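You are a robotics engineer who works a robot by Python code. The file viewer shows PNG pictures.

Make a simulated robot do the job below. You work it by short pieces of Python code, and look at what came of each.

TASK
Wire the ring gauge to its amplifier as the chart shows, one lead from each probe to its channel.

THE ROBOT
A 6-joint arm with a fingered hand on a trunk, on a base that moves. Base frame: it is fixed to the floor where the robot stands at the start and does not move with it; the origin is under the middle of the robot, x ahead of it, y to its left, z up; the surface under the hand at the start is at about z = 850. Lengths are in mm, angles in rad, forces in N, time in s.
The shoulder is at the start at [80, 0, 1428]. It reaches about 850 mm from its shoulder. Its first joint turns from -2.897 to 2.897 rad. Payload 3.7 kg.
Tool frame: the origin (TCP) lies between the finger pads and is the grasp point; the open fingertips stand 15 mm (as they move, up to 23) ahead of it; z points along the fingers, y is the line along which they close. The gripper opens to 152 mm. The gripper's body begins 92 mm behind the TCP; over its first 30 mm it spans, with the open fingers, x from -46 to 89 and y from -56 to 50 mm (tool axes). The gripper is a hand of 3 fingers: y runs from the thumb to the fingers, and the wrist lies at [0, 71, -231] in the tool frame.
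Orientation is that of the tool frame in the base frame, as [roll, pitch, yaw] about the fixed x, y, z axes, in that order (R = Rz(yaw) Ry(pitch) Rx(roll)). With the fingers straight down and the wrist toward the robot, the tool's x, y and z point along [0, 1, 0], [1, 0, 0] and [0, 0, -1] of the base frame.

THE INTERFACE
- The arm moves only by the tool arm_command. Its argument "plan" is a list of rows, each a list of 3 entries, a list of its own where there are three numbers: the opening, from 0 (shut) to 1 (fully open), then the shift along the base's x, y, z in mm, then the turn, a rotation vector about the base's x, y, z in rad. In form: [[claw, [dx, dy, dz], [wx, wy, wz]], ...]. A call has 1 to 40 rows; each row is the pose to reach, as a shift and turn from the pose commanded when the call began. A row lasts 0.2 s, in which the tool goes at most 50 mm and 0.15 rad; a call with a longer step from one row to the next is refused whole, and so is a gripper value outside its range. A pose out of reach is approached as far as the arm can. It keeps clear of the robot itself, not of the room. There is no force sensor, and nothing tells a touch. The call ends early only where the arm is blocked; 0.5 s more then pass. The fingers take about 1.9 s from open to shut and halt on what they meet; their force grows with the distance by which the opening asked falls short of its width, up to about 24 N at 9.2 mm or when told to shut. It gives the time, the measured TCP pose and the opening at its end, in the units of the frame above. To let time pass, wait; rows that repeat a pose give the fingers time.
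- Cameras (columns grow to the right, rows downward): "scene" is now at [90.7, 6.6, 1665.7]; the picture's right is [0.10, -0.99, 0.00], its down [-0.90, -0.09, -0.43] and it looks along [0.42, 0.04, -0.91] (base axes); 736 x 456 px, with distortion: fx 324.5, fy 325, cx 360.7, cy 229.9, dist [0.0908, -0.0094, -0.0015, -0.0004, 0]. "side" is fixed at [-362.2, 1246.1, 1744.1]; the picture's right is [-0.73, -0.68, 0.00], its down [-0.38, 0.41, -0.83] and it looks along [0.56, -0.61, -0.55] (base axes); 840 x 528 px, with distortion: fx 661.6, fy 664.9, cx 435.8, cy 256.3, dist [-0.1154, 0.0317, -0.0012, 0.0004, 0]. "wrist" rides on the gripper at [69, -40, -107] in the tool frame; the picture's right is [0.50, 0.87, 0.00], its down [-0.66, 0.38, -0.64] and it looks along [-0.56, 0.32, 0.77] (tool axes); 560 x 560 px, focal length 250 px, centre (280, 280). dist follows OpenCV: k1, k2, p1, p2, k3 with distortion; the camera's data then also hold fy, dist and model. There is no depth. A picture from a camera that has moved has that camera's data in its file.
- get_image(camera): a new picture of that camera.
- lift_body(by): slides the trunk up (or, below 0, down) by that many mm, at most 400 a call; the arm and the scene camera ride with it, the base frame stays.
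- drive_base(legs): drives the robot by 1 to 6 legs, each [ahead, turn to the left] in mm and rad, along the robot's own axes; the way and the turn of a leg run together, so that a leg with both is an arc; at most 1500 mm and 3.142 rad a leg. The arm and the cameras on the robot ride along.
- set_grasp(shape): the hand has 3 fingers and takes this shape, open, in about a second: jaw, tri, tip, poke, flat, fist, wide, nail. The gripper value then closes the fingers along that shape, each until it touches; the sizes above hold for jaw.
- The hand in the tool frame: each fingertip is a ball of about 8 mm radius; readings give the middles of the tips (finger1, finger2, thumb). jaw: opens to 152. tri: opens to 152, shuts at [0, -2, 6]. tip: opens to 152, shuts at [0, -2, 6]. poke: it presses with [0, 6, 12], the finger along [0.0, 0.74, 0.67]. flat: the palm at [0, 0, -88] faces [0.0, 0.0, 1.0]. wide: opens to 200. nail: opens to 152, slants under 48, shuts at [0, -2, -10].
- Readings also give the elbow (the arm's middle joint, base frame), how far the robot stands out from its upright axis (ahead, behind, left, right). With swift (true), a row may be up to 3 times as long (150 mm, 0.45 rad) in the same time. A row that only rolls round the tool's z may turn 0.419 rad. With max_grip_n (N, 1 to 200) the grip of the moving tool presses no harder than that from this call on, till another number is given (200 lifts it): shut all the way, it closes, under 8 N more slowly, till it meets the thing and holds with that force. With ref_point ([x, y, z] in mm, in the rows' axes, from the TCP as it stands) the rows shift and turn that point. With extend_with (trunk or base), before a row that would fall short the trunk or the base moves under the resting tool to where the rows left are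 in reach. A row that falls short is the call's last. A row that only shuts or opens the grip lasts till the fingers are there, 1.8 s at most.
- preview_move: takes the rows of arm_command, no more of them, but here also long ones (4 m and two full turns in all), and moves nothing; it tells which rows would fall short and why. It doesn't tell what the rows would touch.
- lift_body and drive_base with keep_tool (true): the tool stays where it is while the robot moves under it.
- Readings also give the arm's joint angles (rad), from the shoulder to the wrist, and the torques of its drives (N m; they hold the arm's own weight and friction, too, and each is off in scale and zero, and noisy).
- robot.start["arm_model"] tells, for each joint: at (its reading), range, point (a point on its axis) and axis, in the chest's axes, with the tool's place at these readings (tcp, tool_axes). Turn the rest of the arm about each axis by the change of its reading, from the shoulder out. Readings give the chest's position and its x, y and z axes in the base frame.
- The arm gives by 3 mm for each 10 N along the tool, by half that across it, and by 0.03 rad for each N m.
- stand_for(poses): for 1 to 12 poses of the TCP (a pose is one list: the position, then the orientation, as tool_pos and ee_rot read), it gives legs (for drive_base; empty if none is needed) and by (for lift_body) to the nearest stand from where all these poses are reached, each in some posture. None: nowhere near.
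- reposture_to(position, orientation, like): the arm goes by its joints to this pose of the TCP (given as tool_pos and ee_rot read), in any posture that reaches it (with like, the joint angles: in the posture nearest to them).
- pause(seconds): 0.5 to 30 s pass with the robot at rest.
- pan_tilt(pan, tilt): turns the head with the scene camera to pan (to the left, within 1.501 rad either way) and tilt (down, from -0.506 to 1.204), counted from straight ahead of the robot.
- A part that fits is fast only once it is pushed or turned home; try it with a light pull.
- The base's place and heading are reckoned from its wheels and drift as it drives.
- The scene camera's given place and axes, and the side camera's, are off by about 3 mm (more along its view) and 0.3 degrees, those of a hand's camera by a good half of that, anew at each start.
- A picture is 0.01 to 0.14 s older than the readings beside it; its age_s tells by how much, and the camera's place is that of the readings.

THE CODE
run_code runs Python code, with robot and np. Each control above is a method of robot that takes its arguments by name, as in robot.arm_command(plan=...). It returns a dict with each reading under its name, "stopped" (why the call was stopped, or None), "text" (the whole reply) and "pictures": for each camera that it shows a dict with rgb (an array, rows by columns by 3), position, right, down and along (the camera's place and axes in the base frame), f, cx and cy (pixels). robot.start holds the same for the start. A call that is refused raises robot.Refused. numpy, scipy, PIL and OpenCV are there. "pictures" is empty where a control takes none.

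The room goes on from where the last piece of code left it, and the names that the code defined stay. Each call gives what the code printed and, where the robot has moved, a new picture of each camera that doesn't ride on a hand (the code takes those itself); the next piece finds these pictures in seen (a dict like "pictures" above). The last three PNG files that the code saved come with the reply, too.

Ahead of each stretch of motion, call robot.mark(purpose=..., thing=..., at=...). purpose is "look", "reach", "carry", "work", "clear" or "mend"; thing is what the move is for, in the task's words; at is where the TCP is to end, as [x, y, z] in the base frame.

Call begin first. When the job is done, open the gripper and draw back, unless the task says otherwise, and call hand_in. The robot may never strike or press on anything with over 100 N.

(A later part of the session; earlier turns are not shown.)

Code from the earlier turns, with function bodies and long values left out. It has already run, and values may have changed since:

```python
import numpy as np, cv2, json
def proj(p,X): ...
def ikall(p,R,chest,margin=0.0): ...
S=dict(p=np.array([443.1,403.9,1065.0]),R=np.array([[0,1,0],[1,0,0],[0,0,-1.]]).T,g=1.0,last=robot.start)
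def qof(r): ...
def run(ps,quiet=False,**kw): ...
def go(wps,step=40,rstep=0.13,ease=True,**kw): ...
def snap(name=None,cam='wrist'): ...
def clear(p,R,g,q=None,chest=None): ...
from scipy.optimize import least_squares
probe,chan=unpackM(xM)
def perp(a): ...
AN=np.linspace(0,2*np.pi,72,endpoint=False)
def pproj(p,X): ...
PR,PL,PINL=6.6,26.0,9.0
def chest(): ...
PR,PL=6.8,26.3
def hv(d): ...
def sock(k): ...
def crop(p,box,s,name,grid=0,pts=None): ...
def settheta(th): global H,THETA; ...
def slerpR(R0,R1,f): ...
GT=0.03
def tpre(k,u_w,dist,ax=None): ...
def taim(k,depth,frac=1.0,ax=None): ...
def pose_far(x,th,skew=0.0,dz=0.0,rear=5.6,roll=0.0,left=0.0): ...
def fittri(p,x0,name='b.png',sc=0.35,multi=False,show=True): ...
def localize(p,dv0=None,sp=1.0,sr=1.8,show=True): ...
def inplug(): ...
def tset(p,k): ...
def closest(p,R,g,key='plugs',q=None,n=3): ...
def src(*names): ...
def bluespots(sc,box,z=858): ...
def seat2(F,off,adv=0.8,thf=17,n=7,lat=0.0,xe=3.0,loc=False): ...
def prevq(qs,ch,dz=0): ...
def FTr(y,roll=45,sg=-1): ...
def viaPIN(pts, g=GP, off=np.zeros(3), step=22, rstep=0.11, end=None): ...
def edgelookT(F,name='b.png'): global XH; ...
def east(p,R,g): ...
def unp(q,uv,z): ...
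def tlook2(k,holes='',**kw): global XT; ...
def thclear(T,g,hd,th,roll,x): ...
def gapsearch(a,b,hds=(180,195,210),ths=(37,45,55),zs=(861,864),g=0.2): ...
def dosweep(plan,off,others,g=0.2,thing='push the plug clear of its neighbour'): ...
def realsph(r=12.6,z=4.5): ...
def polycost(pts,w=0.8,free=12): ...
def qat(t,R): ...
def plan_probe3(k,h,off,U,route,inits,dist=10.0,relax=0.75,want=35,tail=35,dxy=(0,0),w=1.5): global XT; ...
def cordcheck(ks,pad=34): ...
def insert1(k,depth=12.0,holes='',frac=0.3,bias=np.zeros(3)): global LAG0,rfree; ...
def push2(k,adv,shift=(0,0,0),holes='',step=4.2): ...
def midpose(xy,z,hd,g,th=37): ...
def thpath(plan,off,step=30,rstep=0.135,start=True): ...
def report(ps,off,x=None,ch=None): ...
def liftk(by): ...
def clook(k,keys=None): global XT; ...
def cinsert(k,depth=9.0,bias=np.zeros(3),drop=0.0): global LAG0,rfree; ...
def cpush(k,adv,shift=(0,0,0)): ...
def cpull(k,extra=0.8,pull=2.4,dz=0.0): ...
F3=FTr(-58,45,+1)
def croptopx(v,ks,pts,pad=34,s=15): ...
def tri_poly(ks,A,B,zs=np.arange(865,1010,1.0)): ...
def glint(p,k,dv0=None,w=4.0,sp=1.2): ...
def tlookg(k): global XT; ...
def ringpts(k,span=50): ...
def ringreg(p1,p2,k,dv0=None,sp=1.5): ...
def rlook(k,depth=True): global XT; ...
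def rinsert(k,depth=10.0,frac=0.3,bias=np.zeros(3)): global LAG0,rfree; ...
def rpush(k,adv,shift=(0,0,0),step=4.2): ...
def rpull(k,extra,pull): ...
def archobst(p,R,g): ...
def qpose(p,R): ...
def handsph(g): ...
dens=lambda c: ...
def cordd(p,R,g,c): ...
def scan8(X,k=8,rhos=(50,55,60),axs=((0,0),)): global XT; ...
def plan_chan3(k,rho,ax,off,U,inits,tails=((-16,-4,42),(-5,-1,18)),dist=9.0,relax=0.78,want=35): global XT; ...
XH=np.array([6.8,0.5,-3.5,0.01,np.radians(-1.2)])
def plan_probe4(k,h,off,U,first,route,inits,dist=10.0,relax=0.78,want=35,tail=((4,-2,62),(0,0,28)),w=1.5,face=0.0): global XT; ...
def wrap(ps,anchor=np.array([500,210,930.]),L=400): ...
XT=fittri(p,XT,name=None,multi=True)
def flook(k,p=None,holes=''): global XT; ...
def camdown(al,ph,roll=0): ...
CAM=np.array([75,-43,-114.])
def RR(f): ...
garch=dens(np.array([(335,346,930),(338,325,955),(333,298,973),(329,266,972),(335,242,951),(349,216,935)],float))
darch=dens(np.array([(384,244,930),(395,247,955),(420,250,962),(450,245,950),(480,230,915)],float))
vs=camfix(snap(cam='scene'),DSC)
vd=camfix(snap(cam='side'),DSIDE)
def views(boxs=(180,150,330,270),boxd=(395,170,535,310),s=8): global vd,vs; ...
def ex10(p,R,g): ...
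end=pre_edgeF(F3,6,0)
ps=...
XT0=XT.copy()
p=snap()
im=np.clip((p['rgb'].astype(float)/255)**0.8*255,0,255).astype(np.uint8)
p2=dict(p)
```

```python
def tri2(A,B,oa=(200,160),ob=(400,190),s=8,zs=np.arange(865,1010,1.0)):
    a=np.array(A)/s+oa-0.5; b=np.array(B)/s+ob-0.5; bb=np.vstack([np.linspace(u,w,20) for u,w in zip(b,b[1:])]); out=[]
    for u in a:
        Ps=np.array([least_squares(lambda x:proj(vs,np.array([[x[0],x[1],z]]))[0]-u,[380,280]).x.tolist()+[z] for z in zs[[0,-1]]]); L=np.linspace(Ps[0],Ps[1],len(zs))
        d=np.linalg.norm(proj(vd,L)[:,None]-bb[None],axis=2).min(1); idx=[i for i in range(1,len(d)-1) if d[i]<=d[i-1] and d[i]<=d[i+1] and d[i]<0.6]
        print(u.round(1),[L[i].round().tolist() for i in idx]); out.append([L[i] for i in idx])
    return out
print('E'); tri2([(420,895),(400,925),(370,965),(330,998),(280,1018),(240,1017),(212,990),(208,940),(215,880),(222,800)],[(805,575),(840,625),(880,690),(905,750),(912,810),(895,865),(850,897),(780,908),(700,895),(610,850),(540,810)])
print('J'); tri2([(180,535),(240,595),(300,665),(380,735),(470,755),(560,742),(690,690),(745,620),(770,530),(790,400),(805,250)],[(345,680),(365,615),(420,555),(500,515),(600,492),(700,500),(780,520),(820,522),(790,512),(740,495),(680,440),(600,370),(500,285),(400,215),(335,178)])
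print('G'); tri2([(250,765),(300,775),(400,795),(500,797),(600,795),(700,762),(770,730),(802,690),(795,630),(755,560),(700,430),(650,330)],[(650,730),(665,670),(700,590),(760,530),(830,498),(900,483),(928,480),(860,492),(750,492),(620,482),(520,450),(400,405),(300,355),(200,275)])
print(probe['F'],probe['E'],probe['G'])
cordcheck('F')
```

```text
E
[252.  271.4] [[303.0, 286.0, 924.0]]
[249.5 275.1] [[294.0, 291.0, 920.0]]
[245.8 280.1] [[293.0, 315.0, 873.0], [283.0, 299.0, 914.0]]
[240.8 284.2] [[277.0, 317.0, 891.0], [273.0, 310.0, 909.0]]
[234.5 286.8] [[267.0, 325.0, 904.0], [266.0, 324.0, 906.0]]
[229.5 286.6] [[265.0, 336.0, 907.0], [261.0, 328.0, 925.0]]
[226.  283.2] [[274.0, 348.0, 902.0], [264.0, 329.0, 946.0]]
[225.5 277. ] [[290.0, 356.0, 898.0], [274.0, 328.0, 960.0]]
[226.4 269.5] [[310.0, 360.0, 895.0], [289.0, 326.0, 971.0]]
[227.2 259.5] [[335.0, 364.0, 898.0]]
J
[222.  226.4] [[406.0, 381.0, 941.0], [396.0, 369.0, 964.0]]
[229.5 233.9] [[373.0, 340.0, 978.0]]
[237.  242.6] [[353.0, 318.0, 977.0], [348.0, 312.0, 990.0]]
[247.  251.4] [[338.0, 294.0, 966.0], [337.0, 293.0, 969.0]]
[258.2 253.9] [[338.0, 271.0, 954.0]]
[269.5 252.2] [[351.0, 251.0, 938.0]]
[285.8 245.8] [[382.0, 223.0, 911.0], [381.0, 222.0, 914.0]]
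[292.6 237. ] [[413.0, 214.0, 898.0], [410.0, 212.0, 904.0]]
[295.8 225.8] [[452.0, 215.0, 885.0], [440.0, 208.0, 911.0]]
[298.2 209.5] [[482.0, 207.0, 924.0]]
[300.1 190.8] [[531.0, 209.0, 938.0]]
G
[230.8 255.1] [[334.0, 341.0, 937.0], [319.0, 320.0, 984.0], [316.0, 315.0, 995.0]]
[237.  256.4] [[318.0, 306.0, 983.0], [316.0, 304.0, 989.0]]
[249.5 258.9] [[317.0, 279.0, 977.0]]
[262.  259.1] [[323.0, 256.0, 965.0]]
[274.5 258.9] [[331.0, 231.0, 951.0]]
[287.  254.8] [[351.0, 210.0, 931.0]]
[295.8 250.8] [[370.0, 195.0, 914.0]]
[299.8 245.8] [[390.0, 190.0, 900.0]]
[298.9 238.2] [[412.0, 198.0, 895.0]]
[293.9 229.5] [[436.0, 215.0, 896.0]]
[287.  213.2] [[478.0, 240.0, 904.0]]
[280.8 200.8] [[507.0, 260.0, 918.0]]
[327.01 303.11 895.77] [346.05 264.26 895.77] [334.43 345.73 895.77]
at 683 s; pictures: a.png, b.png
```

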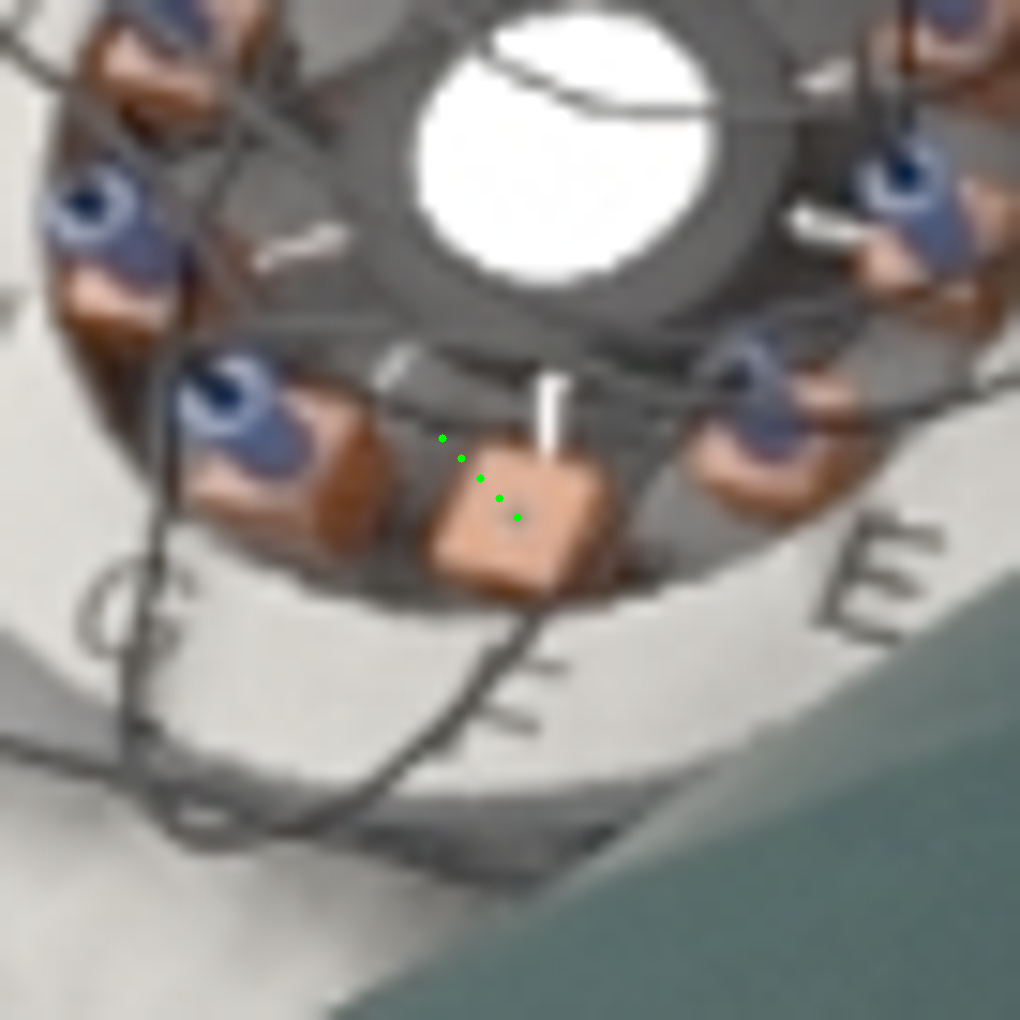

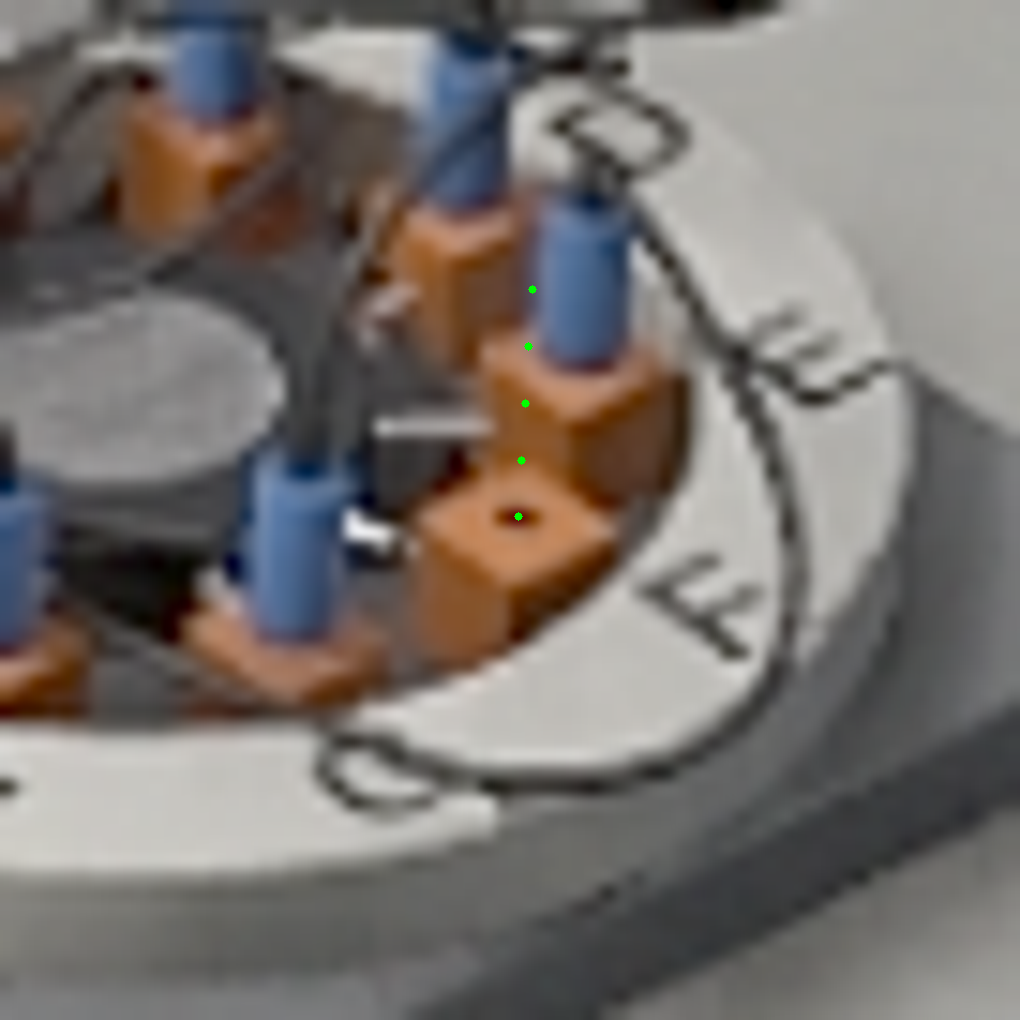

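```python
ecord=np.array([[346,264,931],[325,275,928],[303,286,924],[294,291,920],[283,299,914],[273,310,909],[266,324,906],[265,336,905],[274,348,902],[290,356,898],[310,360,896]],float)
gcord=np.array([[335,346,930],[333,338,955],[322,318,978],[317,298,982],[317,279,977],[323,256,965],[331,231,951],[351,210,931],[370,195,914],[390,190,900]],float)
jcord=np.array([[396,369,964],[373,340,978],[353,318,977],[338,294,967],[338,271,954],[351,251,938],[382,223,912],[410,212,904],[440,208,911],[482,207,924]],float)
XT=XT0*[0.4,0.4,1,0.75,0.75]
for h in range(0,360,15):
    pe,Re=tpre('F',hv(h),-9.8); s=[q_ for q_ in ikall(pe,Re,chest(),0.03) if q_[4]<0]
    if not s: print(h,'no ik'); continue
    tips=[(pe+Re@np.array(f)-probe['F'])[:2] for f in S['last']['fingertips']]
    cam=pe+Re@CAM
    print(h,np.round(s[0],2),{a:round(float(b),1) for a,b in clear(pe,Re,0.07,s[0],chest()).items() if b<40},'open',round(clear(pe,Re,0.16)['plugs'],1),'E cord',round(cordd(pe,Re,0.07,ecord)),'az',[int(np.degrees(np.arctan2(t[1],t[0]))%360) for t in tips],'cam',cam.round())
XT=XT0.copy(); print(qof(S['last']))
```

```text
0 [-0.61  0.39  1.22  0.88 -1.72  1.84] {'gauge': -0.0, 'plugs': 7.9} open 7.3 E cord -7 az [1, 241, 116] cam [ 404.  379. 1011.]
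15 [-0.64  0.49  1.06  0.83 -1.85  1.64] {'gauge': -0.0, 'plugs': 9.2} open 8.5 E cord -7 az [16, 256, 131] cam [ 382.  396. 1011.]
30 [-0.69  0.59  0.89  0.75 -1.95  1.43] {'gauge': -0.0, 'plugs': 4.9} open 1.2 E cord -5 az [31, 271, 146] cam [ 356.  407. 1011.]
45 no ik
60 no ik
75 no ik
90 no ik
105 no ik
120 no ik
135 no ik
150 no ik
165 no ik
180 [-1.19  0.28  1.41 -0.86 -1.97 -1.04] {'gauge': -0.0, 'plugs': 2.5} open -4.0 E cord -3 az [181, 61, 296] cam [ 250.  227. 1011.]
195 [-1.2   0.18  1.54 -0.89 -1.8  -1.24] {'gauge': -0.0, 'plugs': 2.5} open -3.2 E cord -8 az [196, 76, 311] cam [ 272.  210. 1011.]
210 [-1.17  0.09  1.66 -0.87 -1.6  -1.44] {'gauge': -0.0, 'plugs': 5.9} open 1.7 E cord -6 az [211, 91, 326] cam [ 298.  199. 1011.]
225 [-1.12  0.01  1.75 -0.79 -1.38 -1.66] {'gauge': -0.0, 'plugs': 11.1} open 8.4 E cord -2 az [226, 106, 341] cam [ 326.  195. 1011.]
240 [-1.04 -0.05  1.82 -0.64 -1.16 -1.93] {'gauge': -0.0, 'plugs': 16.2} open 13.2 E cord -1 az [241, 121, 356] cam [ 354.  199. 1011.]
255 [-0.93 -0.08  1.85 -0.39 -0.98 -2.29] {'gauge': -0.0, 'plugs': 10.0} open 10.7 E cord 0 az [256, 136, 11] cam [ 380.  209. 1011.]
270 [-0.82 -0.07  1.85 -0.05 -0.9  -2.74] {'gauge': -0.0, 'plugs': 1.8} open 0.6 E cord -1 az [271, 151, 26] cam [ 403.  226. 1011.]
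285 no ik
300 [-0.64  0.03  1.74  0.56 -1.07  2.74] {'gauge': -0.0, 'plugs': -10.2} open -12.1 E cord -6 az [301, 181, 56] cam [ 431.  274. 1011.]
315 [-0.59  0.11  1.64  0.73 -1.24  2.46] {'gauge': -0.0, 'plugs': -0.8} open -3.0 E cord -2 az [316, 196, 71] cam [ 435.  302. 1011.]
330 [-0.58  0.2   1.52  0.83 -1.41  2.24] {'gauge': -0.0, 'plugs': 2.0} open -4.6 E cord -5 az [331, 211, 86] cam [ 431.  330. 1011.]
345 [-0.58  0.3   1.38  0.87 -1.58  2.04] {'gauge': -0.0, 'plugs': 3.6} open -0.4 E cord -6 az [346, 226, 101] cam [ 421.  356. 1011.]
[ 1.15  0.02  1.17  0.26 -1.78 -2.35]
at 683 s; pictures: none, as the robot has not moved
```

```python
for relax in (1.0,0.75,0.6):
    XT=XT0*[0.4,0.4,1,relax,relax]; pe,Re=tpre('F',hv(238),-9.8)
    print(relax,[np.round(pe+Re@np.array(f)-probe['F'],1).tolist() for f in S['last']['fingertips']],closest(pe,Re,0.07,'gauge',n=2)[0])
print(PL,PINL,PR); print(handsph(0.07)[:4]); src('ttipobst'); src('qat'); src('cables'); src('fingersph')
```

```text
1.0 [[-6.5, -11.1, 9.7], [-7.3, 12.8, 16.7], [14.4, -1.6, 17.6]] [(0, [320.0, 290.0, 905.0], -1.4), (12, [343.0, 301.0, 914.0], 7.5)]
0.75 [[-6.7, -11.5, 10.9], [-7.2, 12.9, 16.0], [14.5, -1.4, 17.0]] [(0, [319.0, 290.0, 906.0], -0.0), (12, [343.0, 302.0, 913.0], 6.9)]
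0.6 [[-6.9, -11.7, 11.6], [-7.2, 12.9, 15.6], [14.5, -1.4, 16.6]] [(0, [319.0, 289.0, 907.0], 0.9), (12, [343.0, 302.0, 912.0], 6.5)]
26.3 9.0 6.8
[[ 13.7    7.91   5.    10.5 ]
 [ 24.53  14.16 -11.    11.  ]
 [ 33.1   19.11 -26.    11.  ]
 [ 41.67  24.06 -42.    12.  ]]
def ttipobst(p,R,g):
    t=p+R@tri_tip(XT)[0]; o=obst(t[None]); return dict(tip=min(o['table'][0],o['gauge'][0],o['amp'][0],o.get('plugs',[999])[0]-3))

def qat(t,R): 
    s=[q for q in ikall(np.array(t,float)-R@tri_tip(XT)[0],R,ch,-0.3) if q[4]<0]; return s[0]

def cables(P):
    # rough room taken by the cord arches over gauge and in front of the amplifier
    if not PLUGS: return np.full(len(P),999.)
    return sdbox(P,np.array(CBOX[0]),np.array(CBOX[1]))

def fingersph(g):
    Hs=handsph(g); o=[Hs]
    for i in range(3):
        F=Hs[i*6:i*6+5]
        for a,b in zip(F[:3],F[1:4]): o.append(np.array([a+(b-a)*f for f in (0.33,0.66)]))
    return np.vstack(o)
at 683 s; pictures: none, as the robot has not moved
```

```python
ch=chest(); off=np.array([0.8,0.3,0.0])
ps=plan_probe4('F',238,off,F3['U'],np.array([-1,6,26]),[(232,-30),(250,100),(258,290)],[((248,70,945),0.35),((255,190,965),0.72)],dist=10,relax=0.75,tail=((-66,-10,46),(-36,3,23),(-11,2,8)))
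for p_,R_,g_ in ps[4:]: print((p_+R_@CAM).round(),[round(cordd(p_,R_,0.07,c)) for c in (ecord,gcord,jcord)])
```

```text
[227 -12 877] down 14 {'table': 6} [ 1.16 -0.03  1.32  0.26 -1.89 -2.34]
   [229 -11 890] down 18 {'table': 15} [ 1.14 -0.09  1.51  0.27 -1.93 -2.31]
   [230  -2 902] down 23 {'table': 26} [ 1.07 -0.16  1.71  0.27 -1.94 -2.3 ]
   [230  12 917] down 28 {} [ 0.98 -0.23  1.89  0.27 -1.94 -2.3 ]
   [229  27 933] down 31 {} [ 0.88 -0.28  2.04  0.27 -1.95 -2.29]
   [230  41 946] down 34 {} [ 0.75 -0.3   2.14  0.27 -1.95 -2.28]
   [235  55 952] down 38 {} [ 0.6  -0.3   2.2   0.25 -1.94 -2.25]
   [240  69 955] down 41 {} [ 0.43 -0.29  2.24  0.21 -1.91 -2.22]
   [247  84 955] down 45 {} [ 0.26 -0.29  2.28  0.16 -1.88 -2.18]
   [253 101 956] down 50 {} [ 0.08 -0.28  2.31  0.1  -1.84 -2.14]
   [258 120 956] down 54 {} [-0.1  -0.27  2.33  0.03 -1.8  -2.1 ]
   [262 143 957] down 57 {} [-0.27 -0.26  2.34 -0.05 -1.76 -2.07]
   [263 167 958] down 60 {} [-0.45 -0.25  2.35 -0.12 -1.72 -2.03]
   [260 190 959] down 64 {} [-0.62 -0.24  2.35 -0.22 -1.68 -2.  ]
   [258 209 956] down 68 {} [-0.8  -0.22  2.33 -0.34 -1.66 -1.98]
   [257 228 955] down 72 {} [-0.96 -0.2   2.3  -0.47 -1.63 -1.95]
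   [256 249 955] down 74 {} [-1.11 -0.17  2.25 -0.6  -1.61 -1.93]
   [257 277 955] down 73 {} [-1.24 -0.13  2.19 -0.71 -1.56 -1.91]
   [277 303 938] down 72 {'route': 18} [-1.22 -0.08  2.05 -0.72 -1.44 -1.9 ]
   [311 305 916] down 72 {'plugs': 29, 'cab': -2, 'tip': 28, 'route': -30} [-1.1  -0.04  1.93 -0.67 -1.31 -1.93]
   [326 303 906] down 72 {'gauge': 19, 'plugs': 18, 'cab': -17, 'tip': 18, 'route': -51} [-1.05 -0.04  1.88 -0.65 -1.25 -1.94]
   every row is in reach
[ 113. -133.  883.] [315, 260, 290]
[ 117. -132.  903.] [310, 255, 286]
[ 125. -128.  923.] [298, 244, 275]
[ 135. -121.  945.] [282, 230, 261]
[ 146. -112.  966.] [266, 217, 247]
[ 161. -104.  983.] [250, 204, 234]
[182. -96. 995.] [234, 188, 219]
[ 203.  -84. 1005.] [216, 172, 203]
[ 224.  -69. 1014.] [198, 154, 185]
[ 243.  -50. 1022.] [178, 135, 166]
[ 259.  -27. 1030.] [157, 116, 146]
[ 272.   -1. 1038.] [136, 96, 126]
[ 282.   27. 1045.] [117, 78, 109]
[ 287.   56. 1052.] [101, 65, 95]
[ 288.   83. 1059.] [88, 54, 83]
[ 287.  110. 1067.] [75, 46, 71]
[ 284.  138. 1074.] [63, 38, 61]
[ 281.  171. 1079.] [55, 29, 56]
[ 301.  198. 1064.] [35, 2, 28]
[ 335.  200. 1042.] [3, 16, -8]
[ 350.  198. 1031.] [-4, 11, 8]
at 683 s; pictures: scene, side
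```

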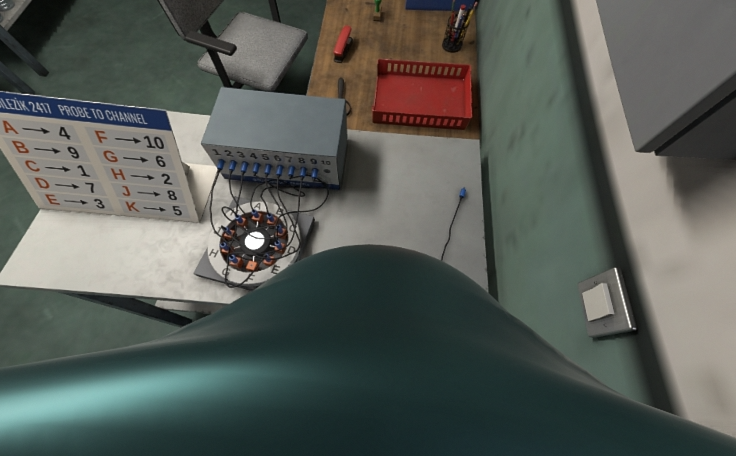

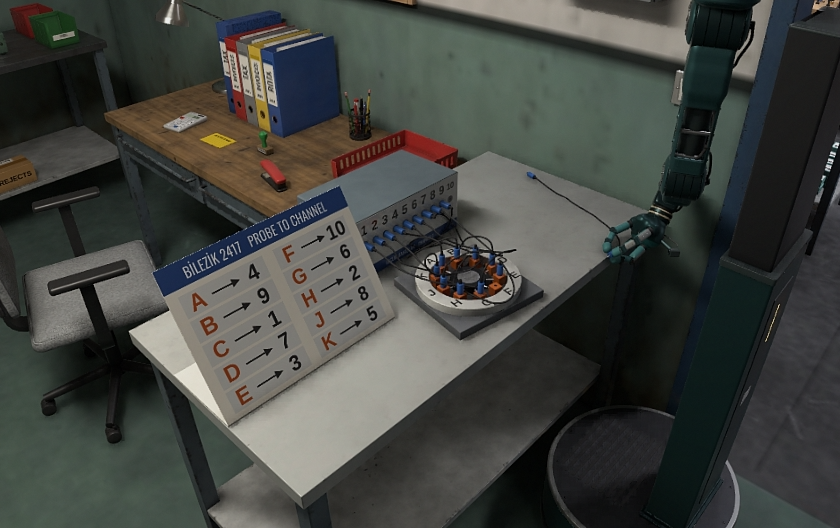

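```python
robot.mark(purpose='carry',thing='plug of the lead F–10 to probe F',at=ps[-1][0].tolist())
PSF=ps
r=run(ps[:-2],max_grip_n=18); print(r['fingertips'])
p=snap('a.png'); XT=fittri(p,XT,name='b.png',multi=True); q=localize(p); d,aw=tset(p,'F')
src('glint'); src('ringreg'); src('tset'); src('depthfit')
```

```text
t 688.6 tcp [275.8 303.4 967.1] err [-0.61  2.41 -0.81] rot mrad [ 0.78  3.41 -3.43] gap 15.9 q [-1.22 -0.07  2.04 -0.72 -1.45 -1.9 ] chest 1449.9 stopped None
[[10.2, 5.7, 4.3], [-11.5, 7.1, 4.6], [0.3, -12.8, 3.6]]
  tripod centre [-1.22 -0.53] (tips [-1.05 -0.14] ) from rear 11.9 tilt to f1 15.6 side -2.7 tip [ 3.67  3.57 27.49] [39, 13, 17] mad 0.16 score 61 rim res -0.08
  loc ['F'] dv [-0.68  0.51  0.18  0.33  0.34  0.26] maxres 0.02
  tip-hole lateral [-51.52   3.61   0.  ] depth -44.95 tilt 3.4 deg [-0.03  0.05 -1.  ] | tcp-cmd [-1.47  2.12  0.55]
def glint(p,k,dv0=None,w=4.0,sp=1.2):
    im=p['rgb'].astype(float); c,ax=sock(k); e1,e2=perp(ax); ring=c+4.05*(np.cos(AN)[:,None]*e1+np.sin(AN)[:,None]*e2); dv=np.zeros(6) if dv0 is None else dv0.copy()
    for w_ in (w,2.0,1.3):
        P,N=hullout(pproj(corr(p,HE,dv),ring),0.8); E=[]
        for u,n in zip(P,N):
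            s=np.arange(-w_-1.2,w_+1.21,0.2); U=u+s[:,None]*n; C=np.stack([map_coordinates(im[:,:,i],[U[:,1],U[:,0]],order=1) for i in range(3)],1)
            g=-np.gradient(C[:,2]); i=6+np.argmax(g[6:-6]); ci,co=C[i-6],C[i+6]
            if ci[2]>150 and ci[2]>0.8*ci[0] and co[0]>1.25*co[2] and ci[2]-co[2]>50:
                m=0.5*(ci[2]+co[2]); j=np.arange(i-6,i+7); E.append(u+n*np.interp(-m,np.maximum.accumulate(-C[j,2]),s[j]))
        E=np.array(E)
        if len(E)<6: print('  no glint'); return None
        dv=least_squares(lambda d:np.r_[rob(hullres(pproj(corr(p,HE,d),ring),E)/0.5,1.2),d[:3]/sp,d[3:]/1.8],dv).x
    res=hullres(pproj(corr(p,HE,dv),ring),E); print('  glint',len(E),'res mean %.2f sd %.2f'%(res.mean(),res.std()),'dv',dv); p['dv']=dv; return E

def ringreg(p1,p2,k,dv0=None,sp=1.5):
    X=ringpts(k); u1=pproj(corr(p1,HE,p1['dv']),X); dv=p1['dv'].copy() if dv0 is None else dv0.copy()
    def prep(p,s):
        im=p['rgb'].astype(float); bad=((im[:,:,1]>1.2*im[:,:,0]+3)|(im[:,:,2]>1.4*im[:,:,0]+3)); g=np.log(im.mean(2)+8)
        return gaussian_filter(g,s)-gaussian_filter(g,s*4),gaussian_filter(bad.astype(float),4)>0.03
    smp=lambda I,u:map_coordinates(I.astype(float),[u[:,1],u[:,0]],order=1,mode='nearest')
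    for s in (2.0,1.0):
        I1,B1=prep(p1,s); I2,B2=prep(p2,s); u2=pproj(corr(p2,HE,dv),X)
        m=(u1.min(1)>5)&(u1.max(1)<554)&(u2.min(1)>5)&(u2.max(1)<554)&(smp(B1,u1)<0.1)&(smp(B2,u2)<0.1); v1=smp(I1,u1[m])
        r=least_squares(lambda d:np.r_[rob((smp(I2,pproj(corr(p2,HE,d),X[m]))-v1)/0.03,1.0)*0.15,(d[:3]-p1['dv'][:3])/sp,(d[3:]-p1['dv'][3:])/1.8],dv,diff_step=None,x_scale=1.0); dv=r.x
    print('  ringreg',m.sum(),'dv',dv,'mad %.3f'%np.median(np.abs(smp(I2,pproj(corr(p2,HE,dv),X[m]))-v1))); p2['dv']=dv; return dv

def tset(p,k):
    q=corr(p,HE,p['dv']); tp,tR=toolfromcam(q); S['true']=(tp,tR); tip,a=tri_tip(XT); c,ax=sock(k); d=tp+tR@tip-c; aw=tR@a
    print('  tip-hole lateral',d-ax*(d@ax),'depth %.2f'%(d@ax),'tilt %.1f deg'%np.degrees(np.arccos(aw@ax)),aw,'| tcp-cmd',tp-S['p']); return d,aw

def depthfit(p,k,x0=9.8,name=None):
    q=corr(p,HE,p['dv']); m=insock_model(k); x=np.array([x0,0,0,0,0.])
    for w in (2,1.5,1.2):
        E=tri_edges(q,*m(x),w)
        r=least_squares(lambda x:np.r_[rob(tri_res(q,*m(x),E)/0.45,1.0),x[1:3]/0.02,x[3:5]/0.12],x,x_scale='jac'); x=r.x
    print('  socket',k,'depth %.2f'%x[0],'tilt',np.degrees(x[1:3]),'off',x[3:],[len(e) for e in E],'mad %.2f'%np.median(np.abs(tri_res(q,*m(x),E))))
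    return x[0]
at 689 s; pictures: scene, side, a.png, b.png
```

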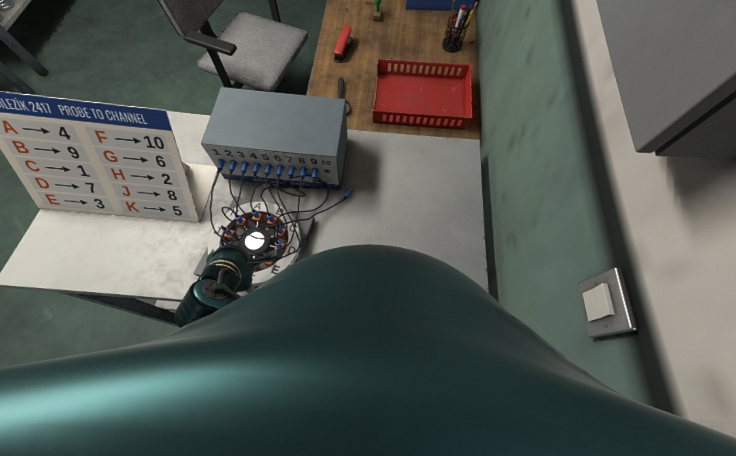

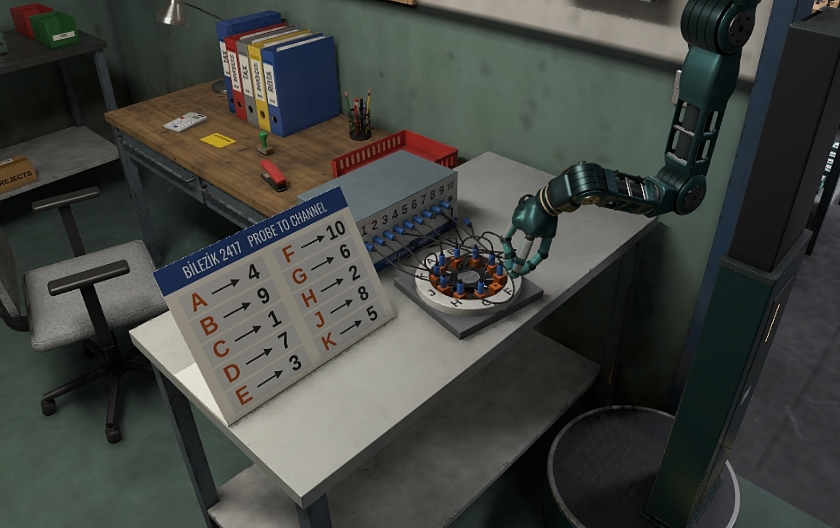

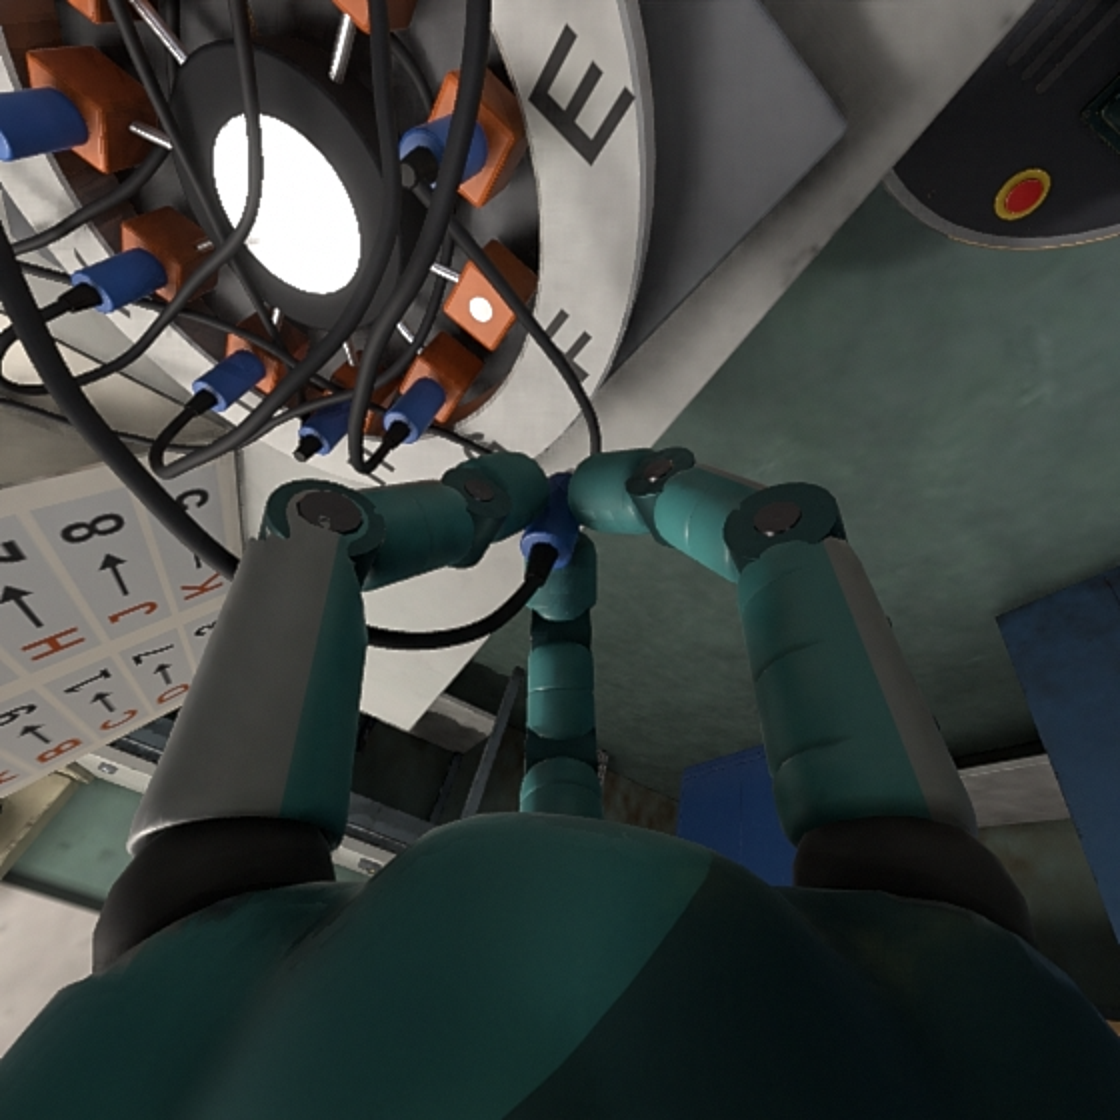

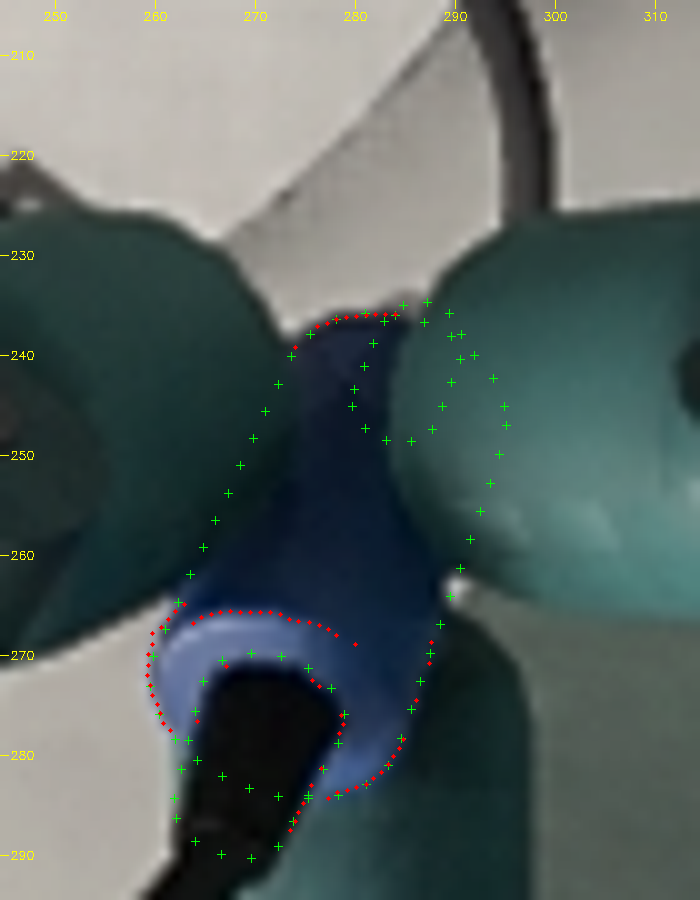

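```python
PREF=p; DVL=[p['dv'].copy()]
views(boxs=(260,150,390,280),boxd=(420,170,560,310),s=8)
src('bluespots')
try: print(bluespots())
except Exception as e: print(e)
```

```text
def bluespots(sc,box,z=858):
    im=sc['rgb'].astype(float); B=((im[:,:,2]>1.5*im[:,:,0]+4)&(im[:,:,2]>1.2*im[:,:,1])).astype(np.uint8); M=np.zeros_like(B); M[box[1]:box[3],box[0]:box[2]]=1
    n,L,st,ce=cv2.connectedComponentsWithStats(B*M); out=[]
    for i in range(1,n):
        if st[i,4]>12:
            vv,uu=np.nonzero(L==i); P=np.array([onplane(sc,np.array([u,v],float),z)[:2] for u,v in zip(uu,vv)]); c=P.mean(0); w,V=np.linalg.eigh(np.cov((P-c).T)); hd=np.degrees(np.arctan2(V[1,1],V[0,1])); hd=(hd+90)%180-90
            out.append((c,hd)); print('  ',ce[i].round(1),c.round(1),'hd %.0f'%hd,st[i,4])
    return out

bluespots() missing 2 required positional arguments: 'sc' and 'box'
at 689 s; pictures: a.png, b.png
```

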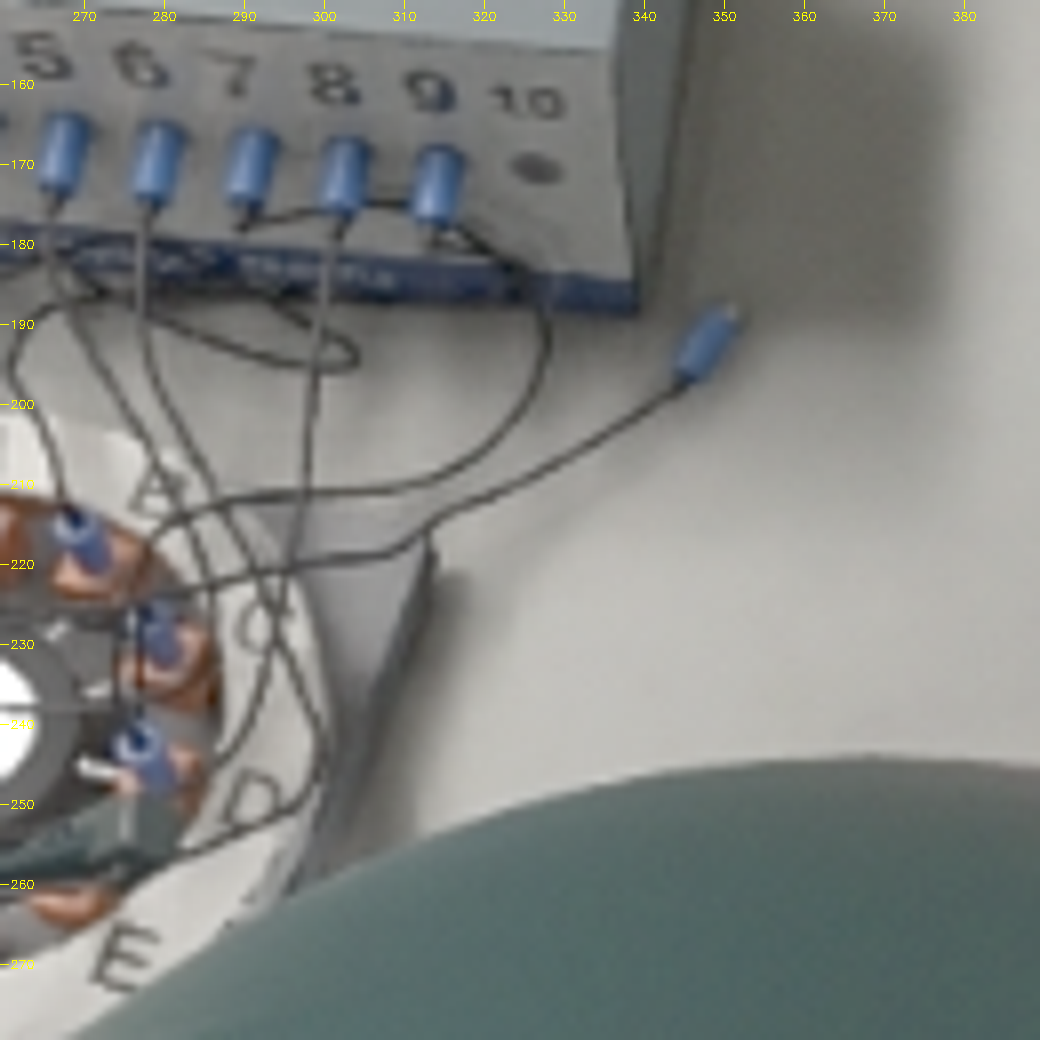

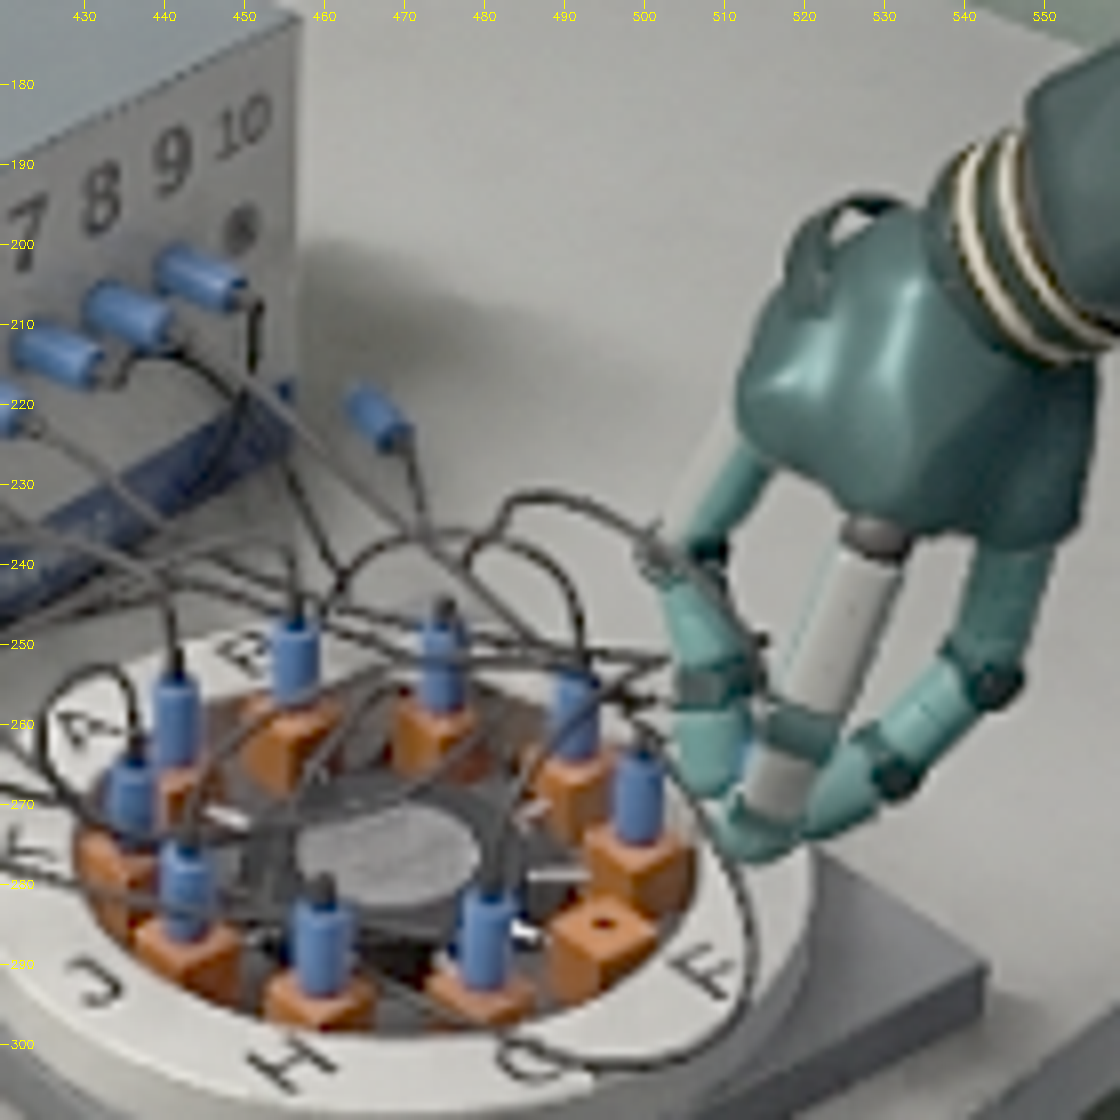

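```python
bs=bluespots(vs,(340,186,360,202))
c,hd=bs[0]; XFa=np.r_[c,np.radians(hd)]
def farscan(X,ths=(37,),sks=(0,)):
    for th in ths:
        settheta(th)
        for sk in sks:
            pg,Rg=pose_far(X,th,sk,0,9.7); s=[q_ for q_ in ikall(pg,Rg,chest()) if q_[4]<0]
            if s: print(X[:2].round(),round(np.degrees(X[2])),th,sk,{a:round(float(b)) for a,b in clear(pg,Rg,0.2,s[0],chest()).items() if b<50},np.round(s[0],2),closest(pg,Rg,0.2,'gauge',q=s[0],n=1)[0],closest(pg,Rg,0.2,'amp',q=s[0],n=1)[0])
            else: print(th,sk,None)
for dx,dy,h_ in ((0,0,hd),(0,0,-10),(0,0,-45),(10,0,hd),(15,-10,hd),(20,-20,hd),(-15,10,-40)):
    farscan(np.r_[c+[dx,dy],np.radians(h_)])
```

```text
[347.5 192.9] [586.7  90.3] hd -18 38
[587.  90.] -18 37 0 {'table': -4, 'amp': 2, 'gauge': 38, 'plugs': 14} [-0.24  0.16  1.23  0.41 -0.7   1.09] [(17, [508.0, 144.0, 918.0], 37.8)] [(12, [588.0, 113.0, 857.0], 1.5)]
[587.  90.] -10 37 0 {'table': -4, 'amp': 4, 'gauge': 42, 'plugs': 22} [-0.17  0.16  1.24  0.56 -0.79  0.83] [(16, [525.0, 141.0, 893.0], 42.1)] [(12, [585.0, 113.0, 857.0], 4.4)]
[587.  90.] -45 37 0 {'table': -4, 'amp': -11, 'gauge': 37, 'plugs': 5} [-0.44  0.31  1.01 -0.37 -0.6   2.21] [(18, [518.0, 159.0, 943.0], 36.9)] [(22, [592.0, 190.0, 974.0], -11.1)]
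[597.  90.] -18 37 0 {'table': -4, 'amp': -6, 'gauge': 41, 'plugs': 10} [-0.24  0.2   1.18  0.42 -0.69  1.07] [(17, [518.0, 144.0, 918.0], 41.0)] [(12, [598.0, 113.0, 857.0], -5.9)]
[602.  80.] -18 37 0 {'table': -4, 'amp': -2, 'gauge': 48, 'plugs': 9} [-0.21  0.21  1.17  0.45 -0.7   1.03] [(17, [523.0, 134.0, 918.0], 48.1)] [(13, [591.0, 118.0, 862.0], -2.3)]
[607.  70.] -18 37 0 {'table': -4, 'amp': -1, 'plugs': 10} [-0.17  0.22  1.15  0.48 -0.71  0.98] [(17, [528.0, 124.0, 918.0], 56.2)] [(13, [596.0, 108.0, 862.0], -1.1)]
[572. 100.] -40 37 0 {'table': -4, 'amp': 7, 'gauge': 33, 'plugs': 7} [-0.45  0.24  1.12 -0.27 -0.62  2.07] [(18, [497.0, 163.0, 943.0], 32.6)] [(12, [582.0, 121.0, 857.0], 7.1)]
at 689 s; pictures: none, as the robot has not moved
```

```python
pa,Ra=taim('F',-9,0.6)
r=go([(pa+[-28,2,15],slerpR(S['R'],Ra,0.5),GT),(pa+[-9,1,5],Ra,GT),(pa,Ra,GT)],step=20,ease=False)
p=snap('a.png'); XT=fittri(p,XT,name='c.png',multi=True); q=localize(p); d,aw=tset(p,'F')
q2=dict(q); q2['rgb']=np.clip((p['rgb'].astype(float)/255)**0.7*255,0,255).astype(np.uint8); c,ax=sock('F'); e1,e2=perp(ax)
crop(q2,(220,170,340,305),8,'b.png',20,pproj(q,[c+4.05*(np.cos(t)*e1+np.sin(t)*e2) for t in AN[::6]]+[c]))
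```

```text
t 690.7 tcp [328.6 299.6 931.9] err [ 1.2   1.37 -0.14] rot mrad [ 5.23  6.26 -2.63] gap 15.8 q [-1.07 -0.03  1.86 -0.68 -1.25 -1.94] chest 1449.7 stopped None
  tripod centre [-1.27 -0.77] (tips [-1.05 -0.14] ) from rear 11.8 tilt to f1 14.8 side -1.5 tip [ 3.59  2.77 27.68] [25, 13, 20] mad 0.16 score 48 rim res 0.03
  loc: none
  tip-hole lateral [ 2.27 -0.25  0.  ] depth -9.35 tilt 1.6 deg [ 0.01  0.02 -1.  ] | tcp-cmd [-0.07  1.73  0.91]
at 691 s; pictures: scene, side, a.png, c.png, b.png
```

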